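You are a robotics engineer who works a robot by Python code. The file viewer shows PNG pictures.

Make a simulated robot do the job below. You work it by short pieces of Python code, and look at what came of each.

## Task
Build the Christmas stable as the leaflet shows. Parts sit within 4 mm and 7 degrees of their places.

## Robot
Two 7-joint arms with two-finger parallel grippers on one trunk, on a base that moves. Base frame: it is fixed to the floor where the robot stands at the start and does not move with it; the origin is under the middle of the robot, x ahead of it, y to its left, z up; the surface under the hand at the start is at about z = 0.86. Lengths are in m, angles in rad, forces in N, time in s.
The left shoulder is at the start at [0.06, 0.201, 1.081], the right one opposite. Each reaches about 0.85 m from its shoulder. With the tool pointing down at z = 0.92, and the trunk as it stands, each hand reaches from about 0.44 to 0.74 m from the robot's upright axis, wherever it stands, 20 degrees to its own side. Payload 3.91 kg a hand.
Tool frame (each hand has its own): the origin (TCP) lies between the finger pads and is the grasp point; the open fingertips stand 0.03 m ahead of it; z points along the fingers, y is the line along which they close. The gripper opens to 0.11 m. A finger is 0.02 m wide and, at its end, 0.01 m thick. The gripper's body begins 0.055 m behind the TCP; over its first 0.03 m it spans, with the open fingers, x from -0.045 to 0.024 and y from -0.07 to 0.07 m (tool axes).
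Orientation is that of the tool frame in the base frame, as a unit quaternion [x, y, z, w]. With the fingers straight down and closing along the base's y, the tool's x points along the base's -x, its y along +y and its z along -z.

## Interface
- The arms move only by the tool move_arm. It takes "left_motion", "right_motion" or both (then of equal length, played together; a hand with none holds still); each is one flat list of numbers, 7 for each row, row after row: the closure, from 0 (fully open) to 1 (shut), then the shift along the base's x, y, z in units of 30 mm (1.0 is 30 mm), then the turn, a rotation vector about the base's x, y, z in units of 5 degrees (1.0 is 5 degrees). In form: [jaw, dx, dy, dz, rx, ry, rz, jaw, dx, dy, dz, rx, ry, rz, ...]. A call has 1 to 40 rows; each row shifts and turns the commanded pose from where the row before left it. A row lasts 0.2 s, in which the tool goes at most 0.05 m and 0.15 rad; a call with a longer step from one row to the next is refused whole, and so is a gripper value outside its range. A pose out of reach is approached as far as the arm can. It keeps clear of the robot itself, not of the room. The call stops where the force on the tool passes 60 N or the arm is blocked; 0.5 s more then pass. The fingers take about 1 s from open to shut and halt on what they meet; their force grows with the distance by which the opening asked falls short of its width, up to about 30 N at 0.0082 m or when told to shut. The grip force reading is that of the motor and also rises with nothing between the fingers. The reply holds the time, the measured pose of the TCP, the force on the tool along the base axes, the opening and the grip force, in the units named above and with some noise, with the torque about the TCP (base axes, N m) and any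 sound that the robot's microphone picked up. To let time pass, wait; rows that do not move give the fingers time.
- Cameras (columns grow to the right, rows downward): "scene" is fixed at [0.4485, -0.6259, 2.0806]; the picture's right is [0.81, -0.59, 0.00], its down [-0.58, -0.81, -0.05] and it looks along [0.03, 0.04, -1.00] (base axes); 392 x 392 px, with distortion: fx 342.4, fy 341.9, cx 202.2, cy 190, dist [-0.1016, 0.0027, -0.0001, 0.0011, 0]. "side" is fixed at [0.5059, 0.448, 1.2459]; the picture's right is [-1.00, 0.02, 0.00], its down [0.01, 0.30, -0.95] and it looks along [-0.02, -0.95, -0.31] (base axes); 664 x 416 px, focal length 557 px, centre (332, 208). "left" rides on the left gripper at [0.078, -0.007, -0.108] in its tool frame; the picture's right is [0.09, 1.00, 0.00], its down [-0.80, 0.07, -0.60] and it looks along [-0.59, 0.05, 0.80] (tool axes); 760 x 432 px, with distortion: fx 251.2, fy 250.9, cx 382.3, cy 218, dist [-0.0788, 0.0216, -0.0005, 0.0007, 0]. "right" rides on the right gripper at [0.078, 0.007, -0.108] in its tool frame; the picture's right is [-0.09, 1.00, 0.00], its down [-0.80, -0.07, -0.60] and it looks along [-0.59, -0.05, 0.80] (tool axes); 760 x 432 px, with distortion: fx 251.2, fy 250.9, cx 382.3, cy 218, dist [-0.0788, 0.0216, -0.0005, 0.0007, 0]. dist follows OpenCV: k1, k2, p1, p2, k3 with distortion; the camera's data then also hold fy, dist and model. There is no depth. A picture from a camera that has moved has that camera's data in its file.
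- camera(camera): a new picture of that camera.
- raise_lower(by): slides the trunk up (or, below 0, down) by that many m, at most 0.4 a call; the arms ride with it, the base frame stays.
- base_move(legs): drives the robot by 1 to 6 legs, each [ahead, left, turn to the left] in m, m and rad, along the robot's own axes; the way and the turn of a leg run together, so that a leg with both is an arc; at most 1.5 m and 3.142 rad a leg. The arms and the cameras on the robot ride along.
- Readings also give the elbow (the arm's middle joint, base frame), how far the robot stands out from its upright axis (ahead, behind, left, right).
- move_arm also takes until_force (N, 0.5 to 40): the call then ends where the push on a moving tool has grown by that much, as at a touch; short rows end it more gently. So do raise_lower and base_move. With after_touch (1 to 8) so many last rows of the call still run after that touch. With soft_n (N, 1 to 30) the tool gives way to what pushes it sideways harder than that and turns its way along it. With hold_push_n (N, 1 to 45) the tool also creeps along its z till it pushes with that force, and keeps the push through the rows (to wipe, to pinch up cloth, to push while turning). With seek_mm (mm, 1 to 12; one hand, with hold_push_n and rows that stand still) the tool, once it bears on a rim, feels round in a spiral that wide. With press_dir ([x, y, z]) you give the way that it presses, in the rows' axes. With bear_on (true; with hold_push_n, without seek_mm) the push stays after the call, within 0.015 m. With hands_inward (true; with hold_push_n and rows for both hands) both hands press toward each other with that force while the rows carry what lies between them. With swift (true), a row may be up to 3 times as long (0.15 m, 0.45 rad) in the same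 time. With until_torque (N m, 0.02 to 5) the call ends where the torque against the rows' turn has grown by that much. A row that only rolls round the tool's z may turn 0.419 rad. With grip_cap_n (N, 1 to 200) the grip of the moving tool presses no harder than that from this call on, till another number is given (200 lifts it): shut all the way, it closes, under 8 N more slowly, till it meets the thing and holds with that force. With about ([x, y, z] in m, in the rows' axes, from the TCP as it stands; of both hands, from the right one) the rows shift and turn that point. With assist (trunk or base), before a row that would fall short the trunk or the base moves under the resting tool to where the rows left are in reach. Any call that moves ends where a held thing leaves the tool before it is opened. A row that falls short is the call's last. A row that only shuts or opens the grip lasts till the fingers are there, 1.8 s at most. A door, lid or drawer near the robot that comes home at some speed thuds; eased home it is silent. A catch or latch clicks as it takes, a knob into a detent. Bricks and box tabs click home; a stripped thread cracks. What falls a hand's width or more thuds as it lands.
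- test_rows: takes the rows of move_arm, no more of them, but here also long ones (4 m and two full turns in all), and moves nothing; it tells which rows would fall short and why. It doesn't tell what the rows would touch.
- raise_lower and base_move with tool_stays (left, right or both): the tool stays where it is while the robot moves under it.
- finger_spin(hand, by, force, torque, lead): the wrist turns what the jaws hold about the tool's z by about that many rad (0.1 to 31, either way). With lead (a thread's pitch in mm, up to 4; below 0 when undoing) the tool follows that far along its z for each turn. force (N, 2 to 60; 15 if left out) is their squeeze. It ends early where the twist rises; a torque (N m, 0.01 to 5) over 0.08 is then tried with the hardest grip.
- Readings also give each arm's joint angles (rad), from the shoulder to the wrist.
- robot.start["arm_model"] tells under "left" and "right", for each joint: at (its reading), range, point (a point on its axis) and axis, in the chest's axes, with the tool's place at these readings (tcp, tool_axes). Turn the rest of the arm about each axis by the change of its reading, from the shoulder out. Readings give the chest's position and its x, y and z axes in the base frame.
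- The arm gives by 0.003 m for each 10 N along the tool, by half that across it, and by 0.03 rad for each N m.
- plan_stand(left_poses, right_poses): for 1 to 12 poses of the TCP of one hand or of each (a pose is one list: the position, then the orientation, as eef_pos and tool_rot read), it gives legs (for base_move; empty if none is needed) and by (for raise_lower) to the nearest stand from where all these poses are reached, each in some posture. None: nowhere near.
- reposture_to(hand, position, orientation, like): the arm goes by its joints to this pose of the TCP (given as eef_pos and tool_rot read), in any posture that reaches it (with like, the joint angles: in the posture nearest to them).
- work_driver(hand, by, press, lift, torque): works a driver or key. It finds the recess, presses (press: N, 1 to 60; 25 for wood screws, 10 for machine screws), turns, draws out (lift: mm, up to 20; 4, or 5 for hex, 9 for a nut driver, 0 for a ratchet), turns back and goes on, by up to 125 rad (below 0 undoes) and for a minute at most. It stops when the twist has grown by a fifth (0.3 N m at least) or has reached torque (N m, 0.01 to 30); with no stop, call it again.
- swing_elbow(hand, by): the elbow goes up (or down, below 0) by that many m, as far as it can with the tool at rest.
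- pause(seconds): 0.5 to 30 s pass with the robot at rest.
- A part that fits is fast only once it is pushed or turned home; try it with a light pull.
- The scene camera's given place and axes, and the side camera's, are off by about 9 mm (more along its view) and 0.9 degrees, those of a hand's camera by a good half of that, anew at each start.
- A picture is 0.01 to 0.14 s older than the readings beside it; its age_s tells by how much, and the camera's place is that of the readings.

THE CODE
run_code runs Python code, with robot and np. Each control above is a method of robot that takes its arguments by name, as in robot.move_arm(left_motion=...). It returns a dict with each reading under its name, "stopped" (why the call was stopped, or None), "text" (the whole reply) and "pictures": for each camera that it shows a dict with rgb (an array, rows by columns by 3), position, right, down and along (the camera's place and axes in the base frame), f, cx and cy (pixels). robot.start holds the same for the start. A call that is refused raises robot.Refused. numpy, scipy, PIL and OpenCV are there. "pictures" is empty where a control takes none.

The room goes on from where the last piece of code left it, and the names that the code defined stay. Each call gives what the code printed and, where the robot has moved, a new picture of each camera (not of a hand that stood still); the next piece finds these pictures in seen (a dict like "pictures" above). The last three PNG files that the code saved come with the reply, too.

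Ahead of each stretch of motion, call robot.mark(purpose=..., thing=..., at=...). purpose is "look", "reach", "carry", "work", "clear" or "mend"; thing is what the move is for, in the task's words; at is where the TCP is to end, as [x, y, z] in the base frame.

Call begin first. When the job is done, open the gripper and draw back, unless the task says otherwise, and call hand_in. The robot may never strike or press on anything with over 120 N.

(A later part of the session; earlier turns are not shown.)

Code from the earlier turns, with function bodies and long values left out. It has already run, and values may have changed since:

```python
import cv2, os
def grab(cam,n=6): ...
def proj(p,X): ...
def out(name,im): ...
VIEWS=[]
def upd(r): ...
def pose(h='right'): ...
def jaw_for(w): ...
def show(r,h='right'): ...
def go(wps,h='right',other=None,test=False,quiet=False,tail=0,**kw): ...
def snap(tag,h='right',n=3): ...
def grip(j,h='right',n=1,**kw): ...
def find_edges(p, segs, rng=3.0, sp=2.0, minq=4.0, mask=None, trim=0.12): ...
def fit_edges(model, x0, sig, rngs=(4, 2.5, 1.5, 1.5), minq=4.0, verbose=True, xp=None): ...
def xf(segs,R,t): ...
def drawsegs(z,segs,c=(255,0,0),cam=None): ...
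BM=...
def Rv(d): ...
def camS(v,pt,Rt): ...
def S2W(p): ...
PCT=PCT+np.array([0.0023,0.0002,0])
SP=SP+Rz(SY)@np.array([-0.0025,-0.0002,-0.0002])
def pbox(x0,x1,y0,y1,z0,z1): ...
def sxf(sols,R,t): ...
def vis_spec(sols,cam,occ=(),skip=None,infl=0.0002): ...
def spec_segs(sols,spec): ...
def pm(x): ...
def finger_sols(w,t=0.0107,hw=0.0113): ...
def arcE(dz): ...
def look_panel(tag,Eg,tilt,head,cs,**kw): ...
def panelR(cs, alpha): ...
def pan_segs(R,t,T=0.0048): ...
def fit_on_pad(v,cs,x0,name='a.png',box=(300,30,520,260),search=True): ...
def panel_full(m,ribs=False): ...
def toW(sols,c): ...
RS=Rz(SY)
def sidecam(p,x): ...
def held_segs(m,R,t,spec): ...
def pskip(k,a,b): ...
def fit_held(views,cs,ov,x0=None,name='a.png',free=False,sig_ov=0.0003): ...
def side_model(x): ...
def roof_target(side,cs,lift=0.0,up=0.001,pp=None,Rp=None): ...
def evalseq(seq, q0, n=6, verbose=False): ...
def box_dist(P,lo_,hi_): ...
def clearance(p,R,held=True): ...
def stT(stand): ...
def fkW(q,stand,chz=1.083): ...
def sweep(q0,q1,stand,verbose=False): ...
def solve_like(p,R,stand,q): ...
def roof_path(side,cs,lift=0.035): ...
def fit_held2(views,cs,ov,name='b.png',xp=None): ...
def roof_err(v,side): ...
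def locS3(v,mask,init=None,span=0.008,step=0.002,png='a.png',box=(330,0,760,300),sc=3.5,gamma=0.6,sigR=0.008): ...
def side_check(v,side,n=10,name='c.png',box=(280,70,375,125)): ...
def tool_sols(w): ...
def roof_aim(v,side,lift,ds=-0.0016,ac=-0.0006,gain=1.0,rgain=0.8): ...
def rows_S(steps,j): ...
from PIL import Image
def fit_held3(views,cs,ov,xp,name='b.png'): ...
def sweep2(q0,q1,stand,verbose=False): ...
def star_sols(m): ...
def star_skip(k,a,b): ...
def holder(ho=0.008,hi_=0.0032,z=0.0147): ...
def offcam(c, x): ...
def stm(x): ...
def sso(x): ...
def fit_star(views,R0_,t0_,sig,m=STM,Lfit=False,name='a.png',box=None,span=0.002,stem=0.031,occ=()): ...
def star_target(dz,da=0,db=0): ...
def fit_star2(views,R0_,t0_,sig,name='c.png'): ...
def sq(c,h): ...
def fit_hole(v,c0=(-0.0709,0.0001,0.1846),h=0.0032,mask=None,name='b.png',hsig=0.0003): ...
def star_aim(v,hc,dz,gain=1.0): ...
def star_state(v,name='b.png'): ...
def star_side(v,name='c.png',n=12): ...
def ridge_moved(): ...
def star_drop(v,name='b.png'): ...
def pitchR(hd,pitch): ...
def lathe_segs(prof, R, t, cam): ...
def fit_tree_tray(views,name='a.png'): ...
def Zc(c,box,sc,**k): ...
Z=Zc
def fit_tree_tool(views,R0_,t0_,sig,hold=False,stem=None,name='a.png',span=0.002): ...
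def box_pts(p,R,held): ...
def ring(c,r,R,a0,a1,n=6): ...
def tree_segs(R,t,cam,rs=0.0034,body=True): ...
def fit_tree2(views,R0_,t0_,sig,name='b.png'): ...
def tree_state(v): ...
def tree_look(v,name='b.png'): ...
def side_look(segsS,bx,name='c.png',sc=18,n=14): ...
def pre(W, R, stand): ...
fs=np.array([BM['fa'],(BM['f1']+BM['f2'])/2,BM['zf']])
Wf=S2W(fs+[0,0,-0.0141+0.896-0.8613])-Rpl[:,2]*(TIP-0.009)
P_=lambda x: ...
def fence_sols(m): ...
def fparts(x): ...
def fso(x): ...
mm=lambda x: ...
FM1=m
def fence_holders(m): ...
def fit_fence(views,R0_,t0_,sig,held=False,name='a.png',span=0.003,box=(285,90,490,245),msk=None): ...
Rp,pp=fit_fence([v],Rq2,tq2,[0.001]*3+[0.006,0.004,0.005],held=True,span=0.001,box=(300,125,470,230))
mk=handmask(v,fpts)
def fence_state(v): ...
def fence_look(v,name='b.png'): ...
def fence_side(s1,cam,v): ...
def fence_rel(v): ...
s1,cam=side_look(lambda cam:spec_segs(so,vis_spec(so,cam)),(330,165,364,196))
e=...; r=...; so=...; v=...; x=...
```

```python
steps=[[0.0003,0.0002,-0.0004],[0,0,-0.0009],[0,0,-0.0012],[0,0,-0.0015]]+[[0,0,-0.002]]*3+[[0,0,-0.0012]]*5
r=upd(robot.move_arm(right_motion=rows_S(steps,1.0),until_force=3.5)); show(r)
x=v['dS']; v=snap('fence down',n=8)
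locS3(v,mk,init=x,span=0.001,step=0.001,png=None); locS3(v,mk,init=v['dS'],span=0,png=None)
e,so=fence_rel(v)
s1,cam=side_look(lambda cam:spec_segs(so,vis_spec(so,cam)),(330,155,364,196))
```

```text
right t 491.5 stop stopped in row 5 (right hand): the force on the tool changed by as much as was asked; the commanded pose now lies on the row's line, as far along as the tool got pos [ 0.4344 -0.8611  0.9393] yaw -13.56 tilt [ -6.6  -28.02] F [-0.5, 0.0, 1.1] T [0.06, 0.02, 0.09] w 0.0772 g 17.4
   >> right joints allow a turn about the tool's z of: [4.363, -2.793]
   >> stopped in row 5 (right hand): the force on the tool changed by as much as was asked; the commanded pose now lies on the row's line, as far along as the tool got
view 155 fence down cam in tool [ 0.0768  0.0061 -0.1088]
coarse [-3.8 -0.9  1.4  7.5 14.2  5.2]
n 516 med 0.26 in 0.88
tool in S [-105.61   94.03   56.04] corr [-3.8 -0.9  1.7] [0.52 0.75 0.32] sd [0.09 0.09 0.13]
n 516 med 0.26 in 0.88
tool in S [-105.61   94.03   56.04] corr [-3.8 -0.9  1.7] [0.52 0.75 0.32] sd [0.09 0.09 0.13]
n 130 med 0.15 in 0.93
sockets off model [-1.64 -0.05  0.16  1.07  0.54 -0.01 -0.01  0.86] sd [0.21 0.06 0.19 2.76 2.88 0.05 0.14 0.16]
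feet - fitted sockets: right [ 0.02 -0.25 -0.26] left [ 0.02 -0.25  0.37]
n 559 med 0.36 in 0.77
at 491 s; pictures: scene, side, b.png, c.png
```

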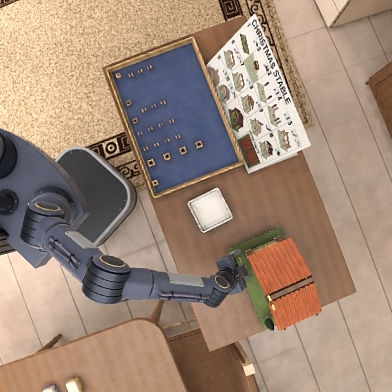

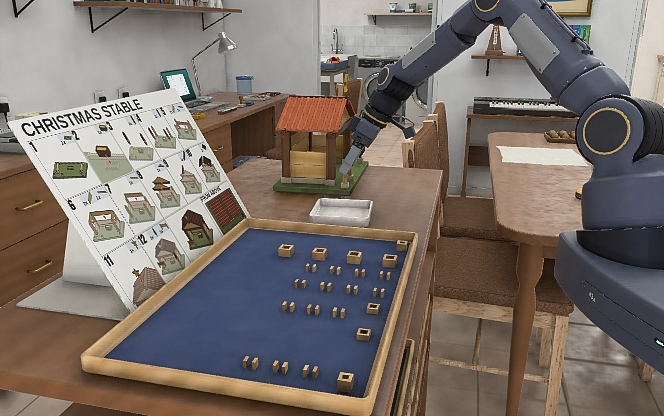

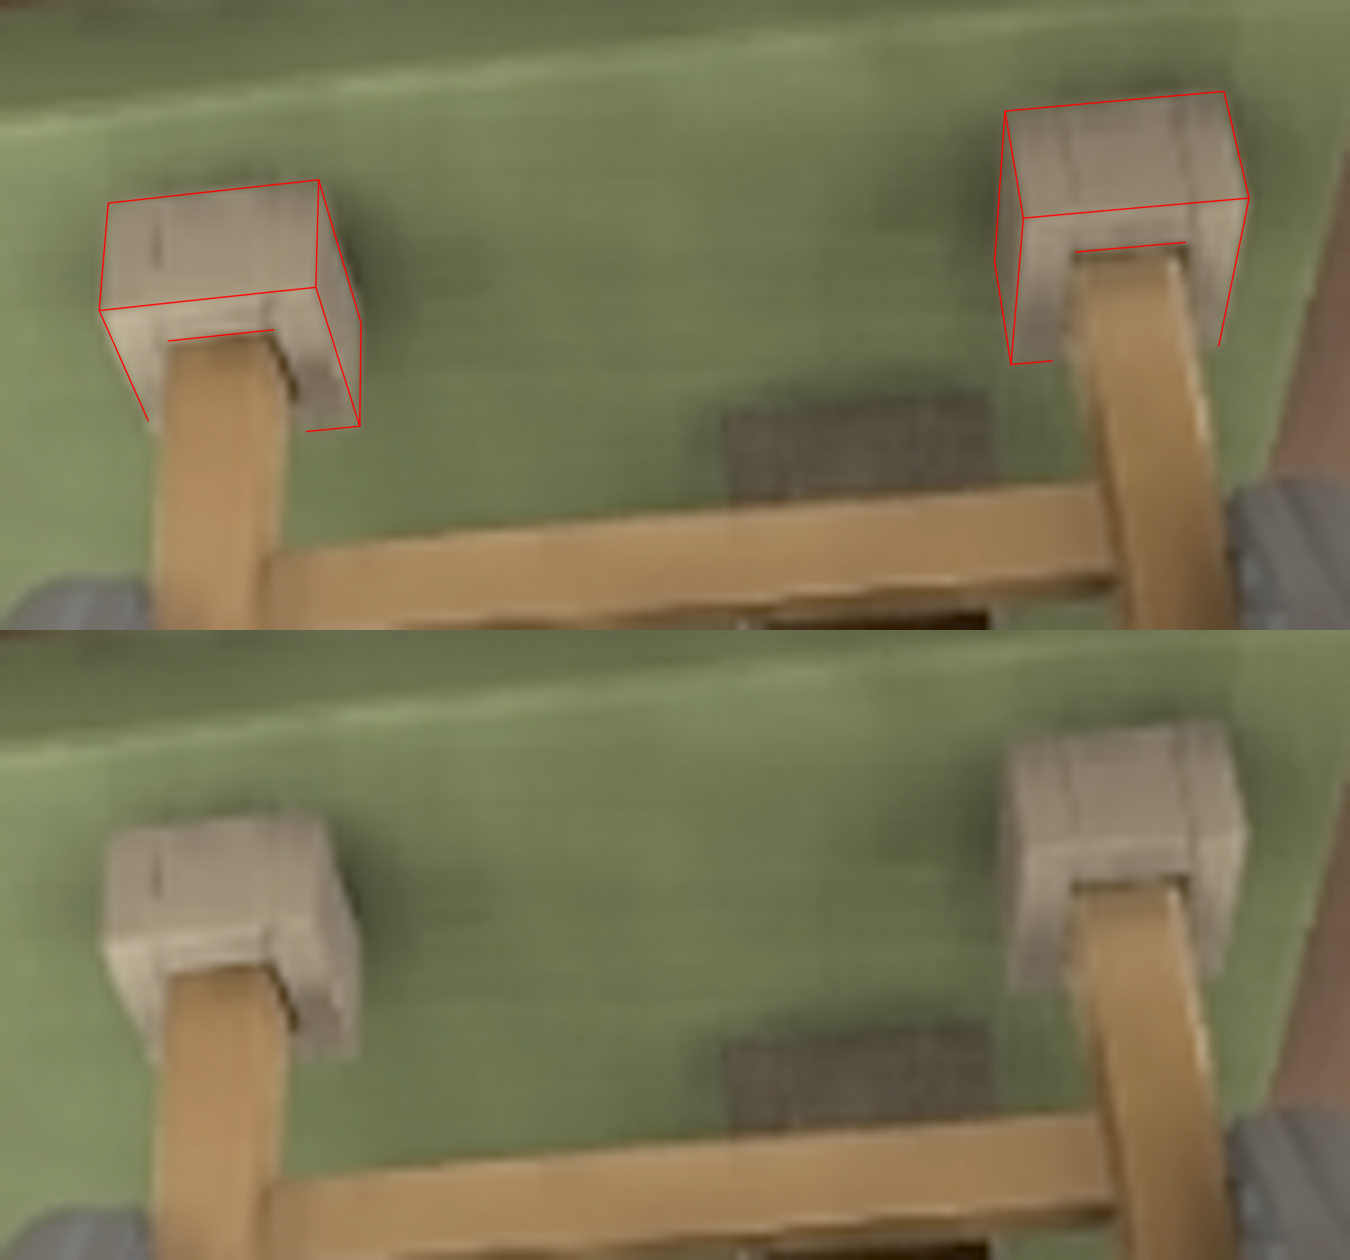

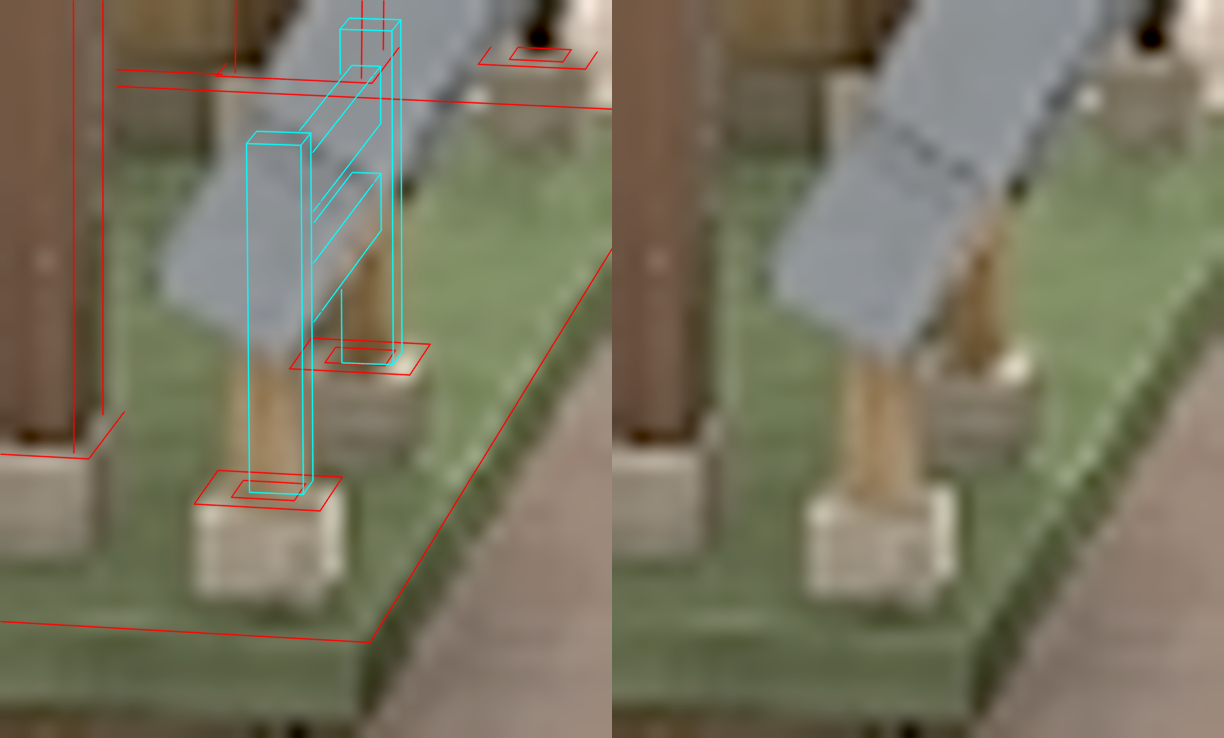

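```python
robot.mark(purpose='carry',thing='fence',at=[float(x) for x in Wf])
steps=[[0.0001,0.0002,-0.0003],[0.0002,0.0002,-0.0003],[0.0002,0.0002,-0.0003],[0,0,-0.0003],[0,0,0],[0,0,0]]
r=upd(robot.move_arm(right_motion=rows_S(steps,1.0),until_force=6)); show(r)
x=v['dS']; v=snap('fence slide',n=8)
locS3(v,mk,init=x,span=0.001,step=0.001,png=None); locS3(v,mk,init=v['dS'],span=0,png=None)
e,so=fence_rel(v)
```

```text
right t 492.8 stop None pos [ 0.4343 -0.8603  0.9408] yaw -13.52 tilt [ -6.85 -28.24] F [-1.18, -1.05, 3.0] T [-0.11, 0.07, 0.09] w 0.0772 g 17.4
   >> right joints allow a turn about the tool's z of: [4.363, -2.793]
view 156 fence slide cam in tool [ 0.079   0.006  -0.1088]
coarse [-2.5 -0.2  0.3  9.2 13.1  5.5]
n 539 med 0.27 in 0.86
tool in S [-105.55   95.09   55.78] corr [-2.5 -0.5  0.6] [0.46 0.91 0.35] sd [0.09 0.08 0.13]
n 539 med 0.27 in 0.86
tool in S [-105.55   95.09   55.78] corr [-2.5 -0.5  0.6] [0.46 0.91 0.35] sd [0.09 0.08 0.13]
n 135 med 0.15 in 0.90
sockets off model [-1.74 -0.04  0.25  2.2   0.18 -0.03  0.03  0.77] sd [0.2  0.06 0.18 2.74 2.86 0.05 0.14 0.16]
feet - fitted sockets: right [ 0.17  0.52 -0.4 ] left [ 0.2   0.52 -0.19]
at 493 s; pictures: scene, side, b.png
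```

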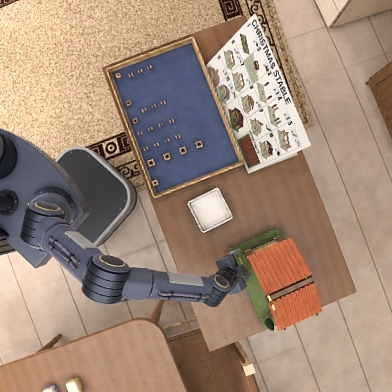

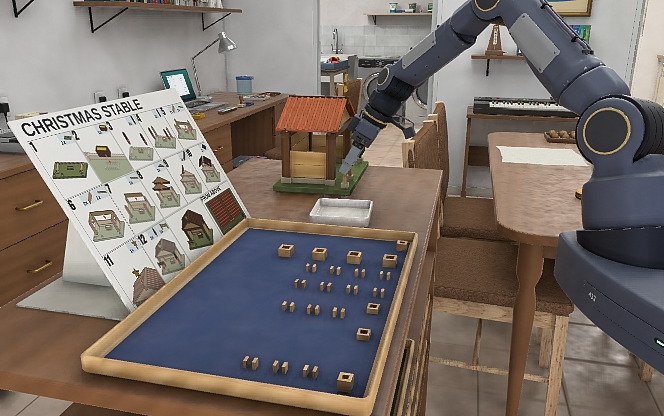

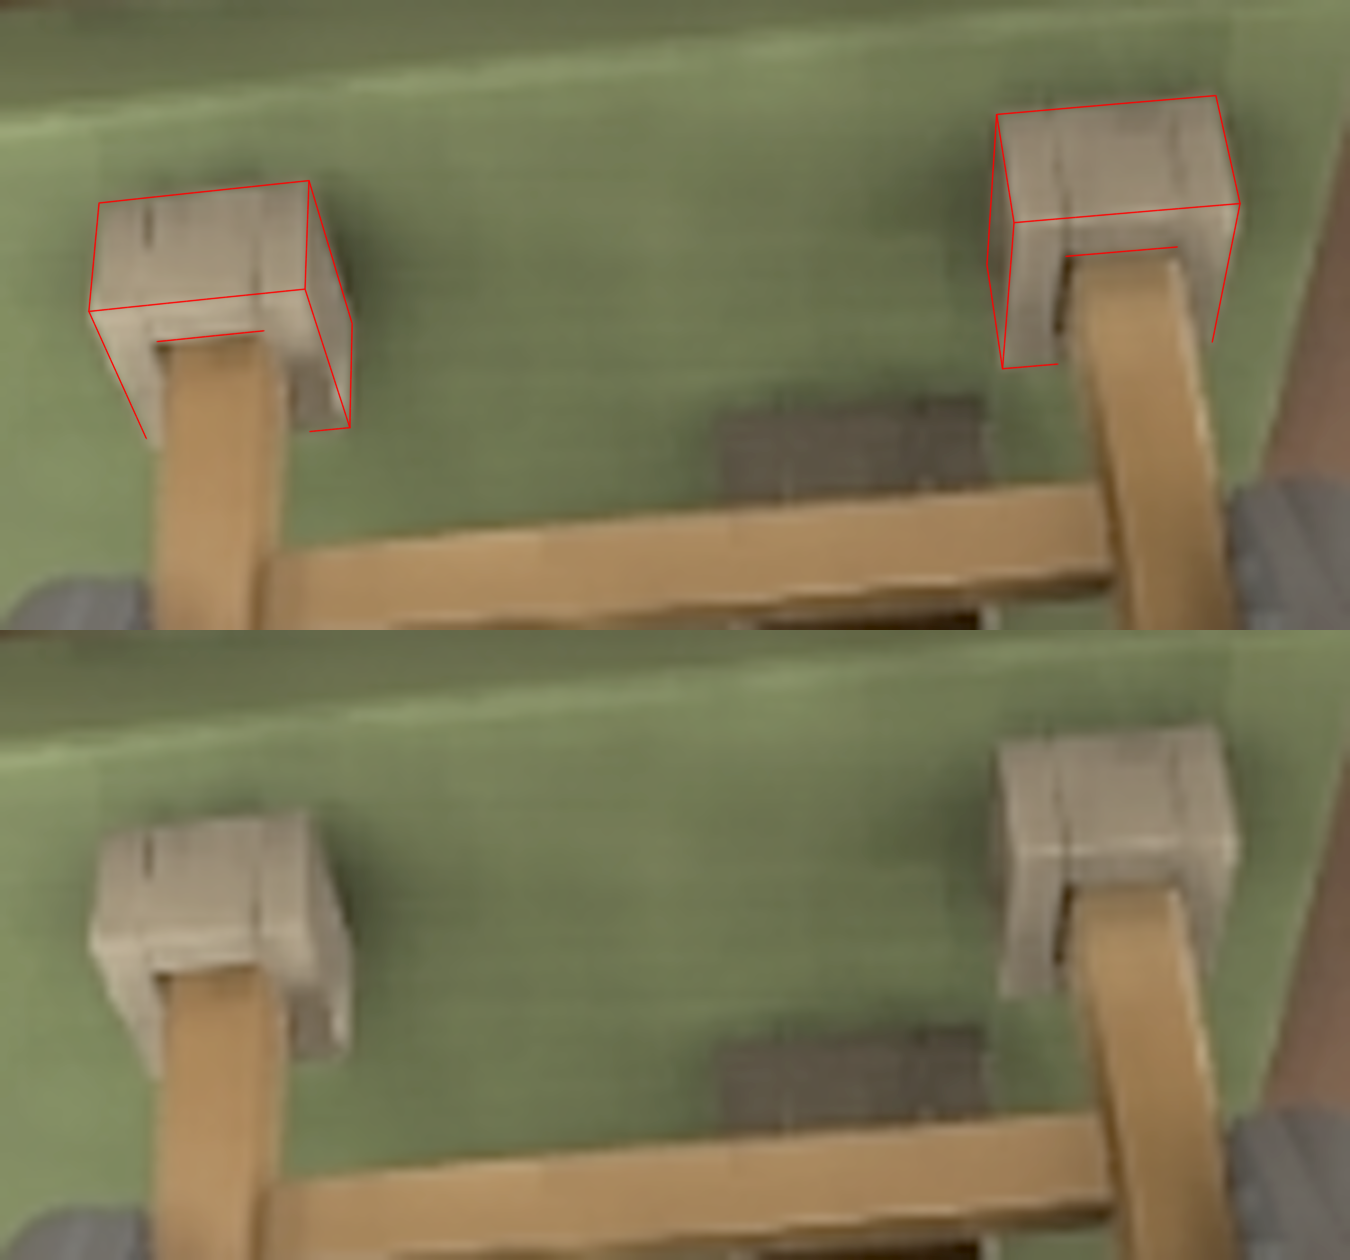

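```python
robot.mark(purpose='mend',thing='fence',at=[float(x) for x in Wf])
r=upd(robot.move_arm(right_motion=rows_S([[0,0,0.0013],[0.0005,-0.0004,0],[0,0,0]],1.0))); show(r)
x=v['dS']; v=snap('fence again',n=8)
locS3(v,mk,init=x,span=0.001,step=0.001,png=None); locS3(v,mk,init=v['dS'],span=0,png=None)
Rq,tq=fit_fence([v],Rp,pp,[0.001]*3+[0.01,0.003,0.004],held=True,span=0,box=(300,125,470,230),name='a.png')
e,so=fence_rel(v)
ims=[]
for i in (153,154,155,156,157):
    im=(255*(VIEWS[i]['rgb']/255.)**0.7).astype(np.uint8)
    ims.append(np.hstack([cv2.resize(im[143:163,322:350],None,fx=12,fy=12,interpolation=cv2.INTER_CUBIC),cv2.resize(im[134:154,420:448],None,fx=12,fy=12,interpolation=cv2.INTER_CUBIC)]))
out('c.png',np.vstack(ims))
```

```text
right t 493.5 stop None pos [ 0.4345 -0.8604  0.9408] yaw -13.49 tilt [ -6.81 -27.99] F [-0.9, -1.2, -0.5] T [-0.07, 0.06, 0.1] w 0.0772 g 16.7
   >> right joints allow a turn about the tool's z of: [4.363, -2.793]
view 157 fence again cam in tool [ 0.0772  0.0067 -0.1073]
coarse [-3.8 -0.8  0.6  8.  16.   6. ]
n 531 med 0.28 in 0.84
tool in S [-105.47   95.06   55.8 ] corr [-3.8 -0.8  0.8] [0.53 0.78 0.34] sd [0.09 0.09 0.13]
n 531 med 0.27 in 0.84
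tool in S [-105.47   95.06   55.79] corr [-3.7 -0.8  0.8] [0.53 0.77 0.34] sd [0.09 0.09 0.13]
n 418 med 0.25 in 0.93
corr [-0.07 -0.08  0.01] [-0.13 -0.03  0.01] sd [0.05 0.18 0.12] [0.29 0.1  0.17]
 foot [16.98 -0.   55.14] grip pt [ 0.31  0.05 24.94] axis [ 0.43 -0.14]
n 133 med 0.15 in 0.92
sockets off model [-1.75 -0.02  0.22  1.64  0.5  -0.    0.01  0.84] sd [0.21 0.06 0.19 2.76 2.87 0.05 0.15 0.16]
feet - fitted sockets: right [ 0.19  0.5  -0.41] left [ 0.2   0.5  -0.14]
at 494 s; pictures: scene, side, a.png, b.png, c.png
```

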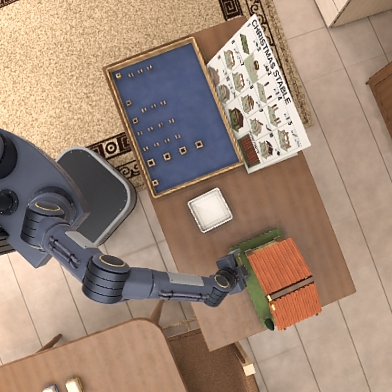

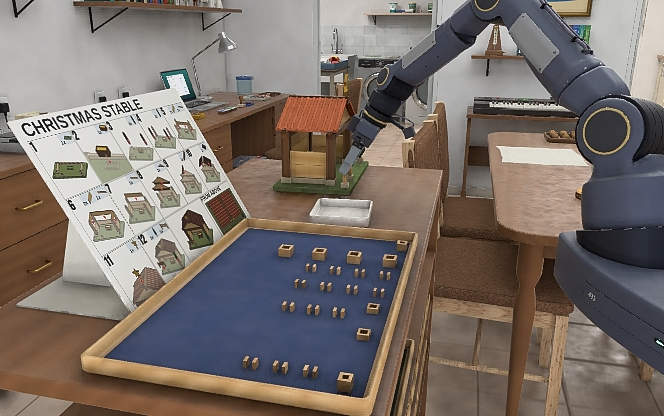

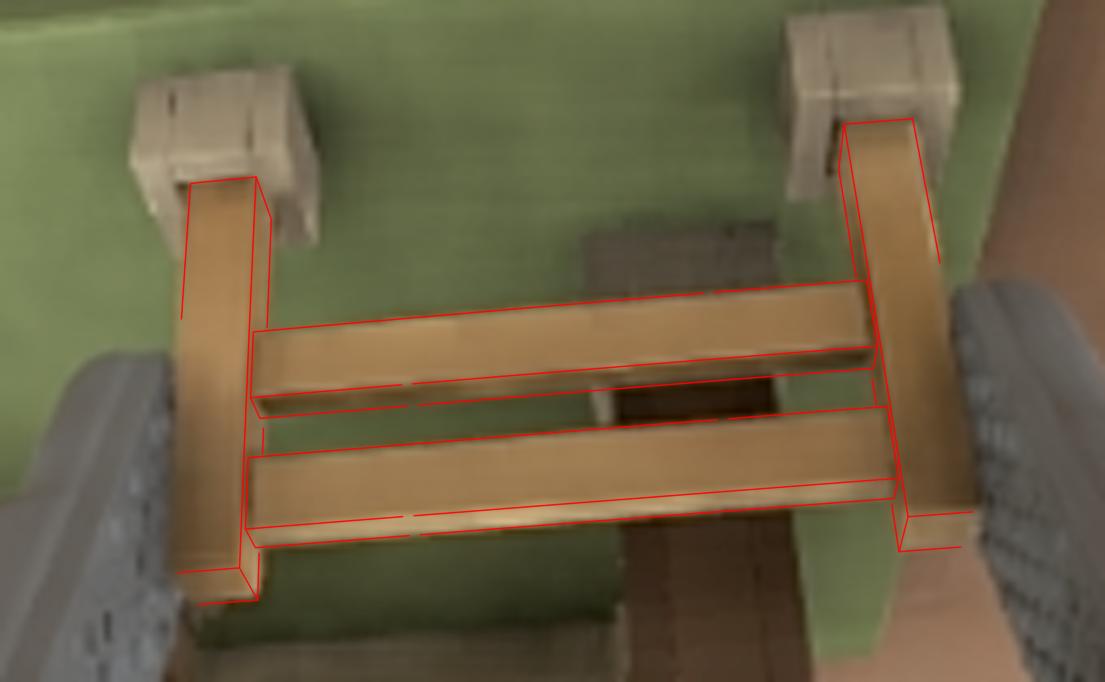

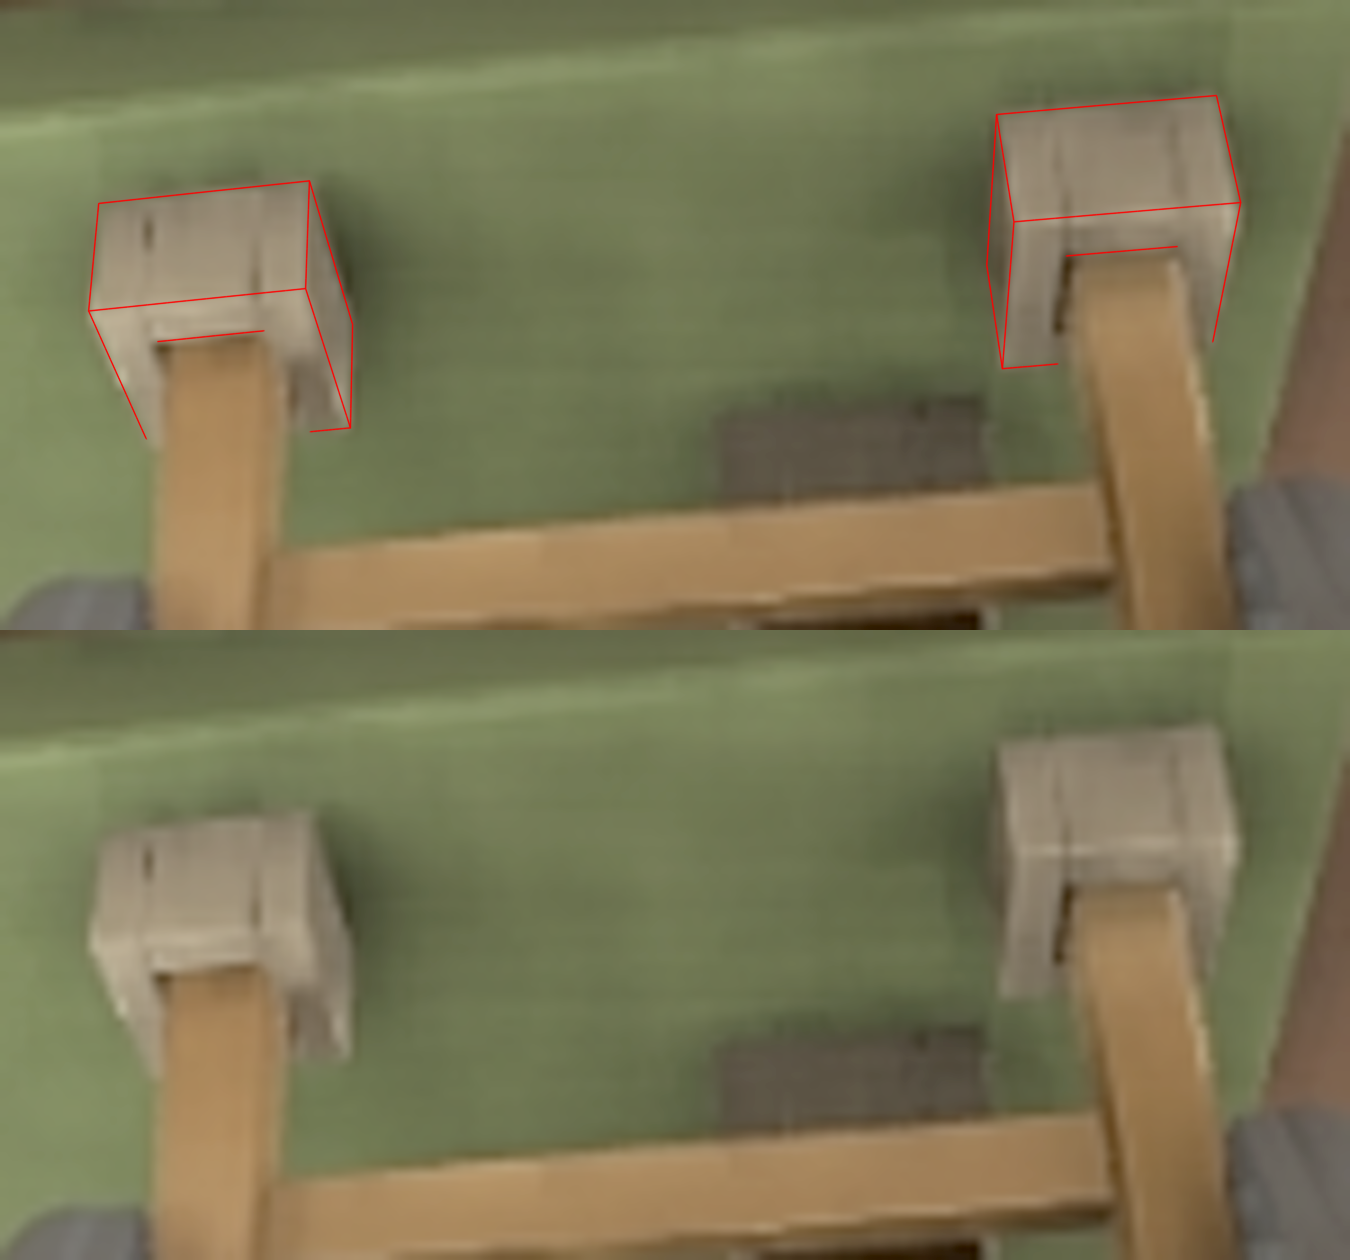

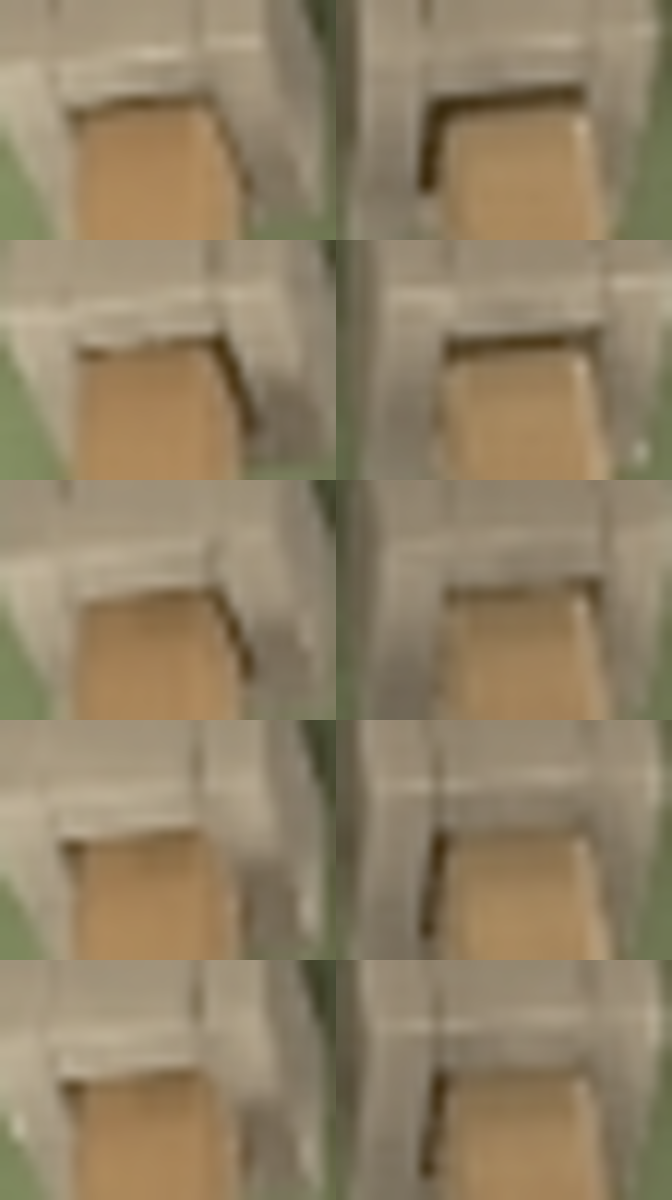

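```python
d=RS@np.array([-0.0003,-0.0002,0])
rows=[1.0,d[0]/0.03,d[1]/0.03,0,0,0,0.6/5]+[1.0,0,0,0,0,0,0]*3
r=upd(robot.move_arm(right_motion=[float(a) for a in rows])); show(r)
x=v['dS']; v=snap('fence turned',n=8)
locS3(v,mk,init=x,span=0.001,step=0.001,png=None); locS3(v,mk,init=v['dS'],span=0,png=None)
e,so=fence_rel(v)
def feet_pic(ids):
    ims=[]
    for i in ids:
        im=(255*(VIEWS[i]['rgb']/255.)**0.7).astype(np.uint8)
        ims.append(np.hstack([cv2.resize(im[143:168,322:350],None,fx=14,fy=14,interpolation=cv2.INTER_CUBIC),cv2.resize(im[134:159,420:448],None,fx=14,fy=14,interpolation=cv2.INTER_CUBIC)]))
    out('b.png',np.vstack(ims))
feet_pic([-2,-1])
```

```text
right t 494.4 stop None pos [ 0.4342 -0.8606  0.9409] yaw -13.06 tilt [ -6.49 -28.17] F [-0.39, -0.37, 0.6] T [0.04, 0.03, 0.03] w 0.0772 g 17.4
   >> right joints allow a turn about the tool's z of: [4.363, -2.618]
view 158 fence turned cam in tool [ 0.0764  0.0062 -0.1073]
coarse [-3.1 -0.2  1.1  9.2 13.5  6. ]
n 538 med 0.25 in 0.84
tool in S [-104.72   95.21   56.62] corr [-3.1 -0.2  1.4] [0.62 0.7  0.36] sd [0.09 0.08 0.12]
n 538 med 0.25 in 0.84
tool in S [-104.72   95.21   56.62] corr [-3.1 -0.2  1.4] [0.62 0.7  0.36] sd [0.09 0.08 0.12]
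n 135 med 0.12 in 0.85
sockets off model [-1.61 -0.03  0.3   2.96 -0.76 -0.08  0.1   0.39] sd [0.2  0.06 0.18 2.79 2.87 0.05 0.15 0.17]
feet - fitted sockets: right [1.28 0.95 0.3 ] left [0.53 0.94 0.7 ]
at 494 s; pictures: scene, side, b.png
```

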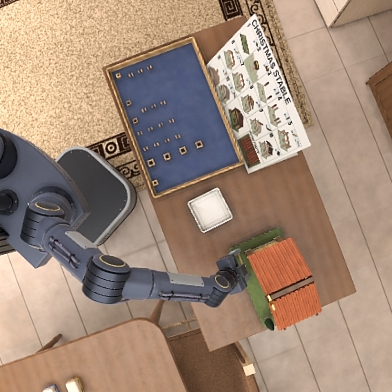

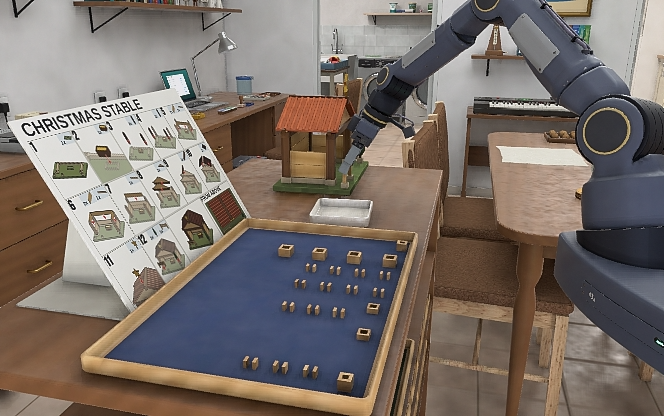

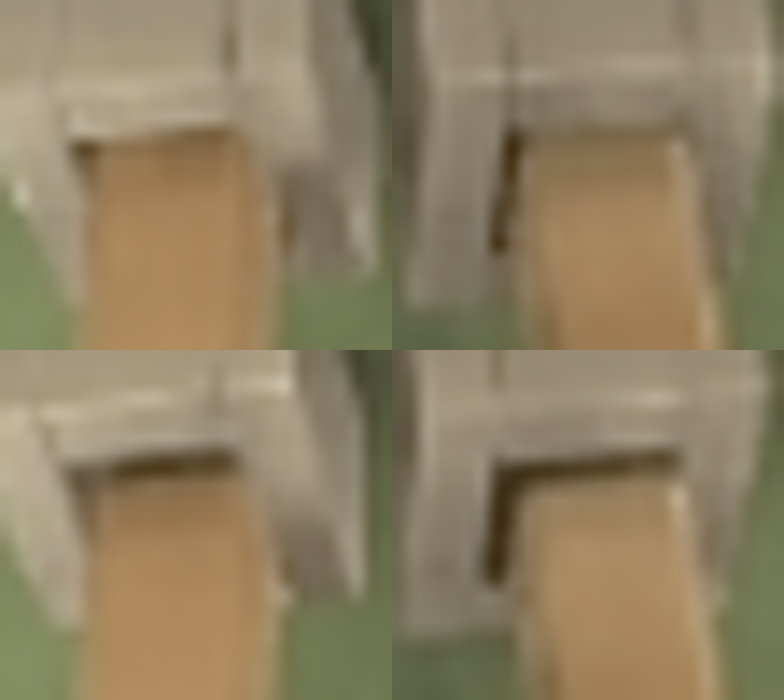

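```python
def fence_meas(tag):
    x=VIEWS[-1]['dS']; v=snap(tag,n=8)
    locS3(v,mk,init=x,span=0.001,step=0.001,png=None); e,so=fence_rel(v); print('  g',np.round((0.64*e[:,0]+0.77*e[:,2])*1000,2)); return v,e,so
r=upd(robot.move_arm(right_motion=rows_S([[-0.0005,-0.0007,0],[0,0,0],[0,0,0]],1.0))); show(r)
v,e,so=fence_meas('fence recentred'); feet_pic([-2,-1])
s1,cam=side_look(lambda cam:spec_segs(so,vis_spec(so,cam)),(335,170,357,192),sc=28)
```

```text
right t 495.1 stop None pos [ 0.4343 -0.8604  0.9416] yaw -13.09 tilt [ -6.37 -28.07] F [-0.95, 0.64, 0.25] T [0.01, 0.03, 0.05] w 0.0772 g 17.3
   >> right joints allow a turn about the tool's z of: [4.363, -2.618]
view 159 fence recentred cam in tool [ 0.0779  0.0056 -0.1083]
coarse [-2.4 -0.9  0.  10.8 12.2  6.3]
n 527 med 0.22 in 0.86
tool in S [-104.93   94.46   56.28] corr [-2.5 -0.8  0.2] [0.59 0.69 0.38] sd [0.08 0.08 0.12]
n 132 med 0.15 in 0.91
sockets off model [-1.63  0.05  0.11  1.75 -1.   -0.06  0.04  0.62] sd [0.21 0.06 0.19 2.76 2.86 0.05 0.14 0.16]
feet - fitted sockets: right [1.08 0.17 0.07] left [0.28 0.16 0.63]
  g [0.74 0.66]
n 565 med 0.34 in 0.78
at 495 s; pictures: scene, side, b.png, c.png
```

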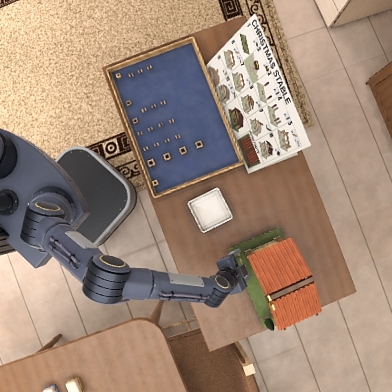

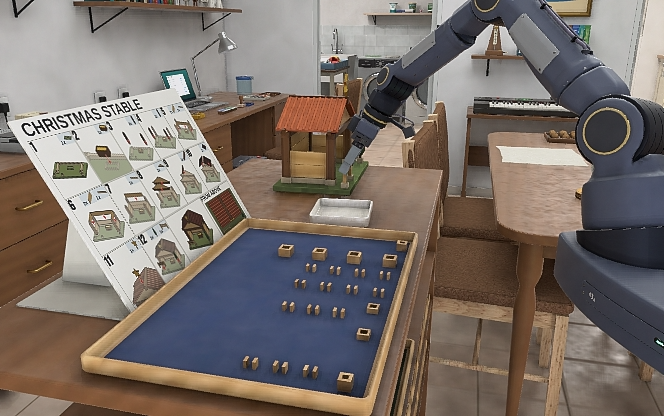

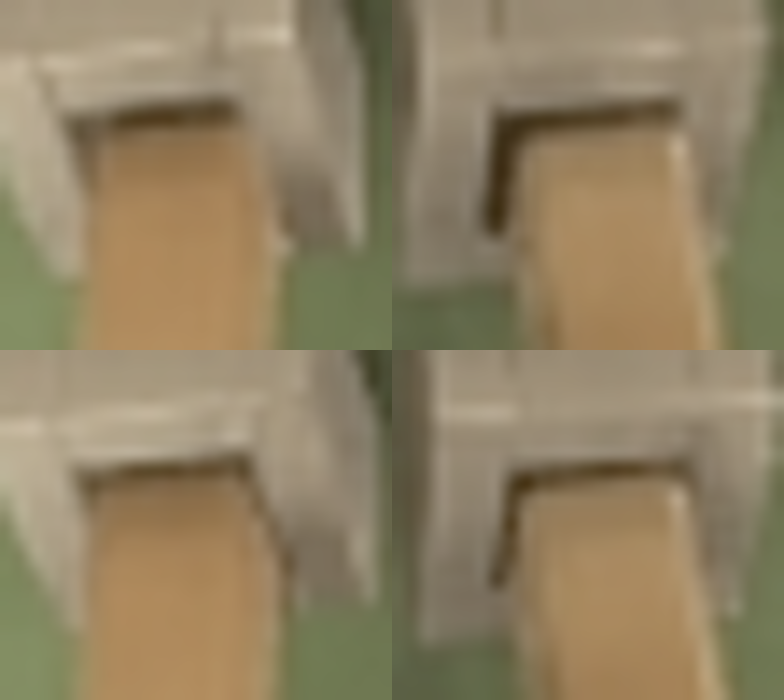

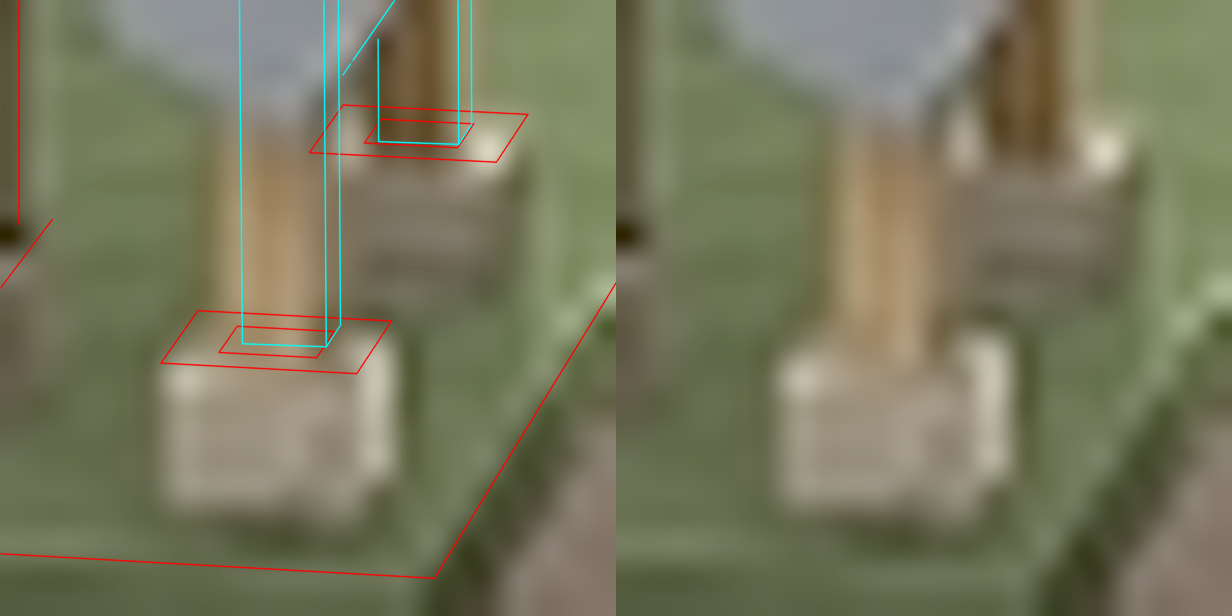

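```python
robot.mark(purpose='carry',thing='fence',at=[float(x) for x in Wf])
steps=[[-0.0004,-0.0001,0],[0,0,-0.0004],[0,0,-0.0006],[0,0,-0.0008],[0,0,-0.0012]]+[[0,0,-0.002]]*3+[[0,0,-0.0012]]*5
r=upd(robot.move_arm(right_motion=rows_S(steps,1.0),until_force=4)); show(r)
v,e,so=fence_meas('fence down2'); feet_pic([-2,-1])
s1,cam=side_look(lambda cam:spec_segs(so,vis_spec(so,cam)),(330,155,364,196))
```

```text
right t 498.2 stop stopped in row 13 (right hand): the force on the tool changed by as much as was asked; the commanded pose now lies on the row's line, as far along as the tool got pos [ 0.4341 -0.8618  0.929 ] yaw -13.09 tilt [ -6.38 -28.18] F [-1.0, 0.5, 1.7] T [0.05, -0.03, 0.01] w 0.0772 g 17.2
   >> right joints allow a turn about the tool's z of: [4.363, -2.618]
   >> stopped in row 13 (right hand): the force on the tool changed by as much as was asked; the commanded pose now lies on the row's line, as far along as the tool got
view 160 fence down2 cam in tool [ 0.0772  0.007  -0.1094]
coarse [-3.8 -0.2  1.2 10.4 12.1  6.6]
n 494 med 0.22 in 0.89
tool in S [-106.03   94.47   45.22] corr [-3.8 -0.1  1.1] [0.53 0.66 0.34] sd [0.11 0.09 0.13]
n 121 med 0.12 in 0.98
sockets off model [-1.4   0.03  0.55  0.82  0.09 -0.09  0.32 -0.13] sd [0.2  0.06 0.16 2.67 2.97 0.05 0.17 0.14]
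feet - fitted sockets: right [ -0.2    0.15 -11.41] left [ -0.86   0.15 -10.85]
  g [-8.92 -8.91]
n 564 med 0.36 in 0.77
at 498 s; pictures: scene, right, side, b.png, c.png
```

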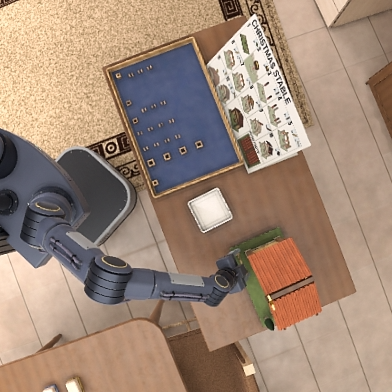

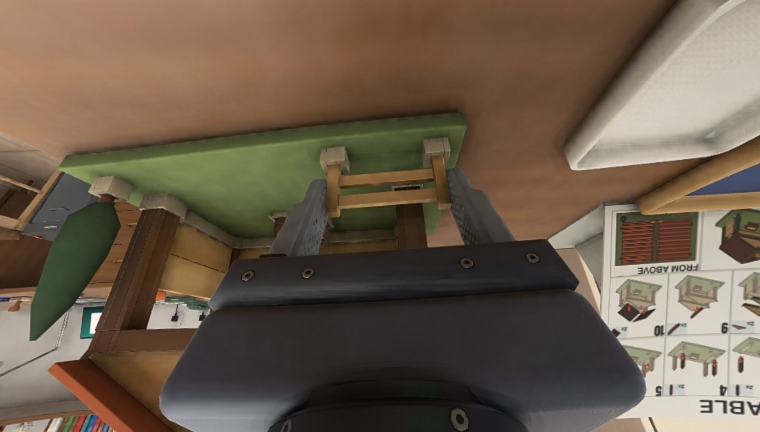

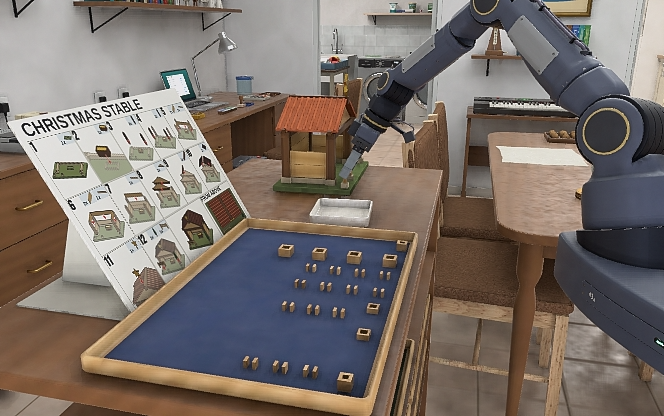

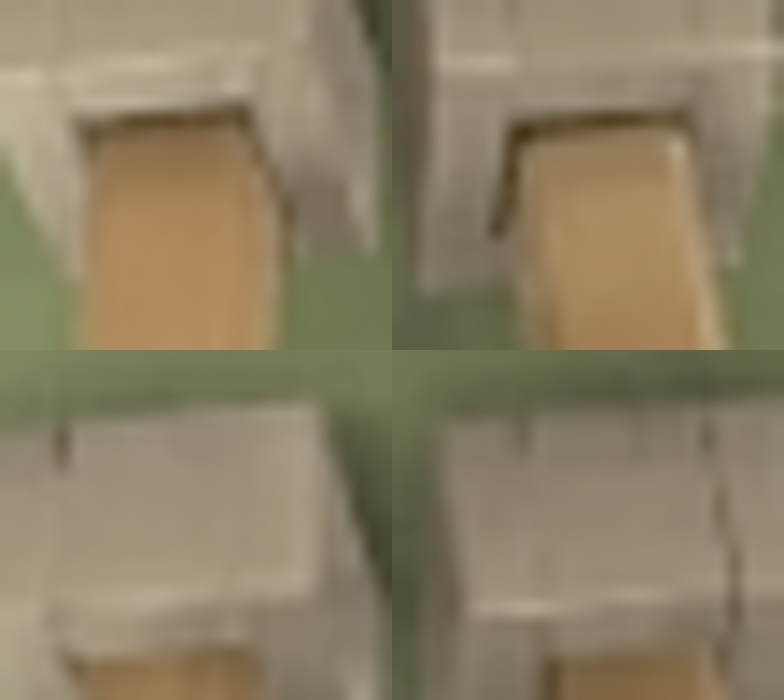

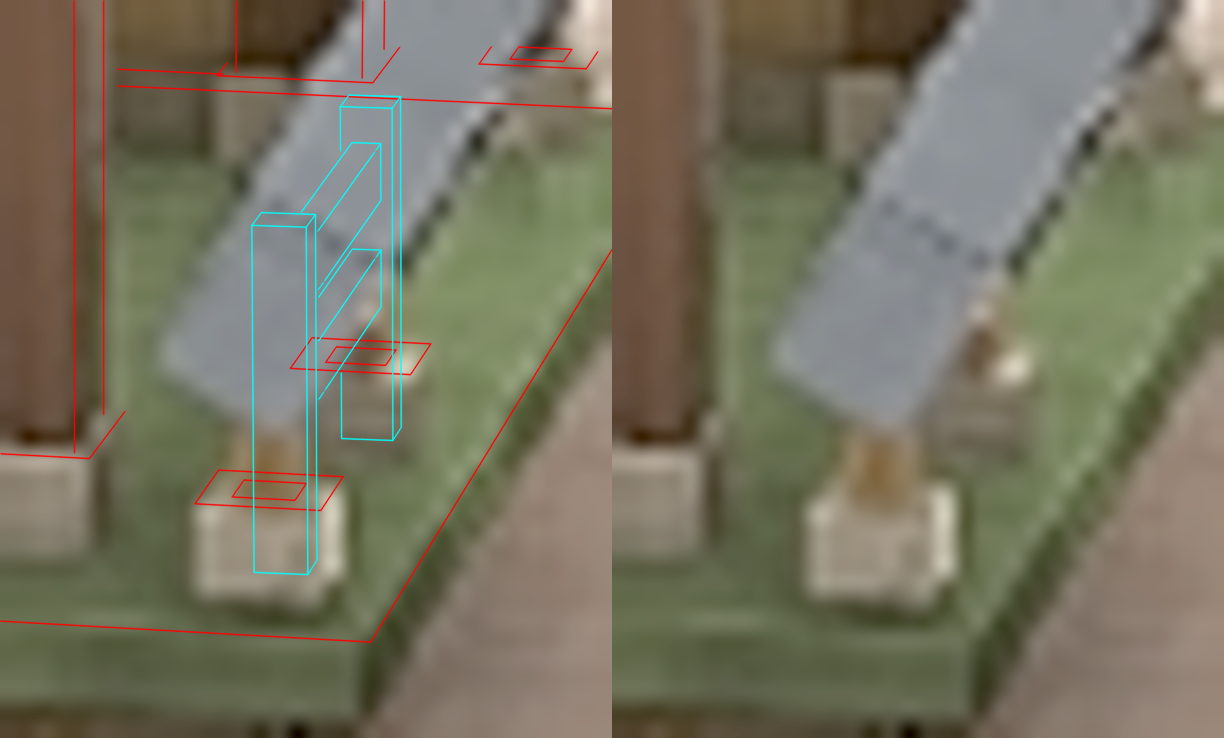

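```python
p,R=pose(); pe=S2W(np.array([-0.205,0.06,0.285]))
w=[(p-R[:,2]*0.07,None,jaw_for(0.105)),(pe,None,0.0)]
t=go(w,test=True,blend=0.02); assert 'every row' in t['text']
robot.mark(purpose='clear',thing='fence',at=[float(x) for x in pe])
r=grip(jaw_for(0.094),grip_cap_n=200)
vr=snap('fence released',n=8)
r=go(w,blend=0.02,step=0.03); print(np.round(r['right_joint angles'],2))
v=snap('finished',n=10)
im=v['rgb'][40:270,200:520][::-1,::-1]; Image.fromarray((255*(im/255.)**0.8).astype(np.uint8)).resize((1440,1035),Image.BICUBIC).save('a.png')
s=grab('side',12); Image.fromarray(s['rgb'][65:200,262:385]).resize((1107,1215),Image.BICUBIC).save('b.png')
s=grab('scene',12); Image.fromarray(s['rgb'][215:345,215:345]).resize((1040,1040),Image.BICUBIC).save('c.png')
```

```text
9 rows: every row is in reach
right t 499.0 stop None pos [ 0.4333 -0.8615  0.9286] yaw -13.18 tilt [ -6.52 -28.16] F [-0.04, 0.28, 0.75] T [0.02, 0.02, -0.02] w 0.0941 g 0.0
   >> right joints allow a turn about the tool's z of: [4.363, -2.618]
view 161 fence released cam in tool [ 0.0772  0.0053 -0.11  ]
right t 501.6 stop None pos [ 0.3257 -0.8734  1.1708] yaw -13.05 tilt [ -6.64 -28.52] F [-0.3, 1.2, 0.4] T [0.01, 0.02, -0.01] w 0.1078 g 0.2
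   >> right joints allow a turn about the tool's z of: [4.189, -2.094]
[ 1.25  0.2  -0.1   1.1   0.36  1.2  -1.  ]
view 162 finished cam in tool [ 0.0771  0.0065 -0.1089]
at 502 s; pictures: scene, right, side, a.png, b.png, c.png
```

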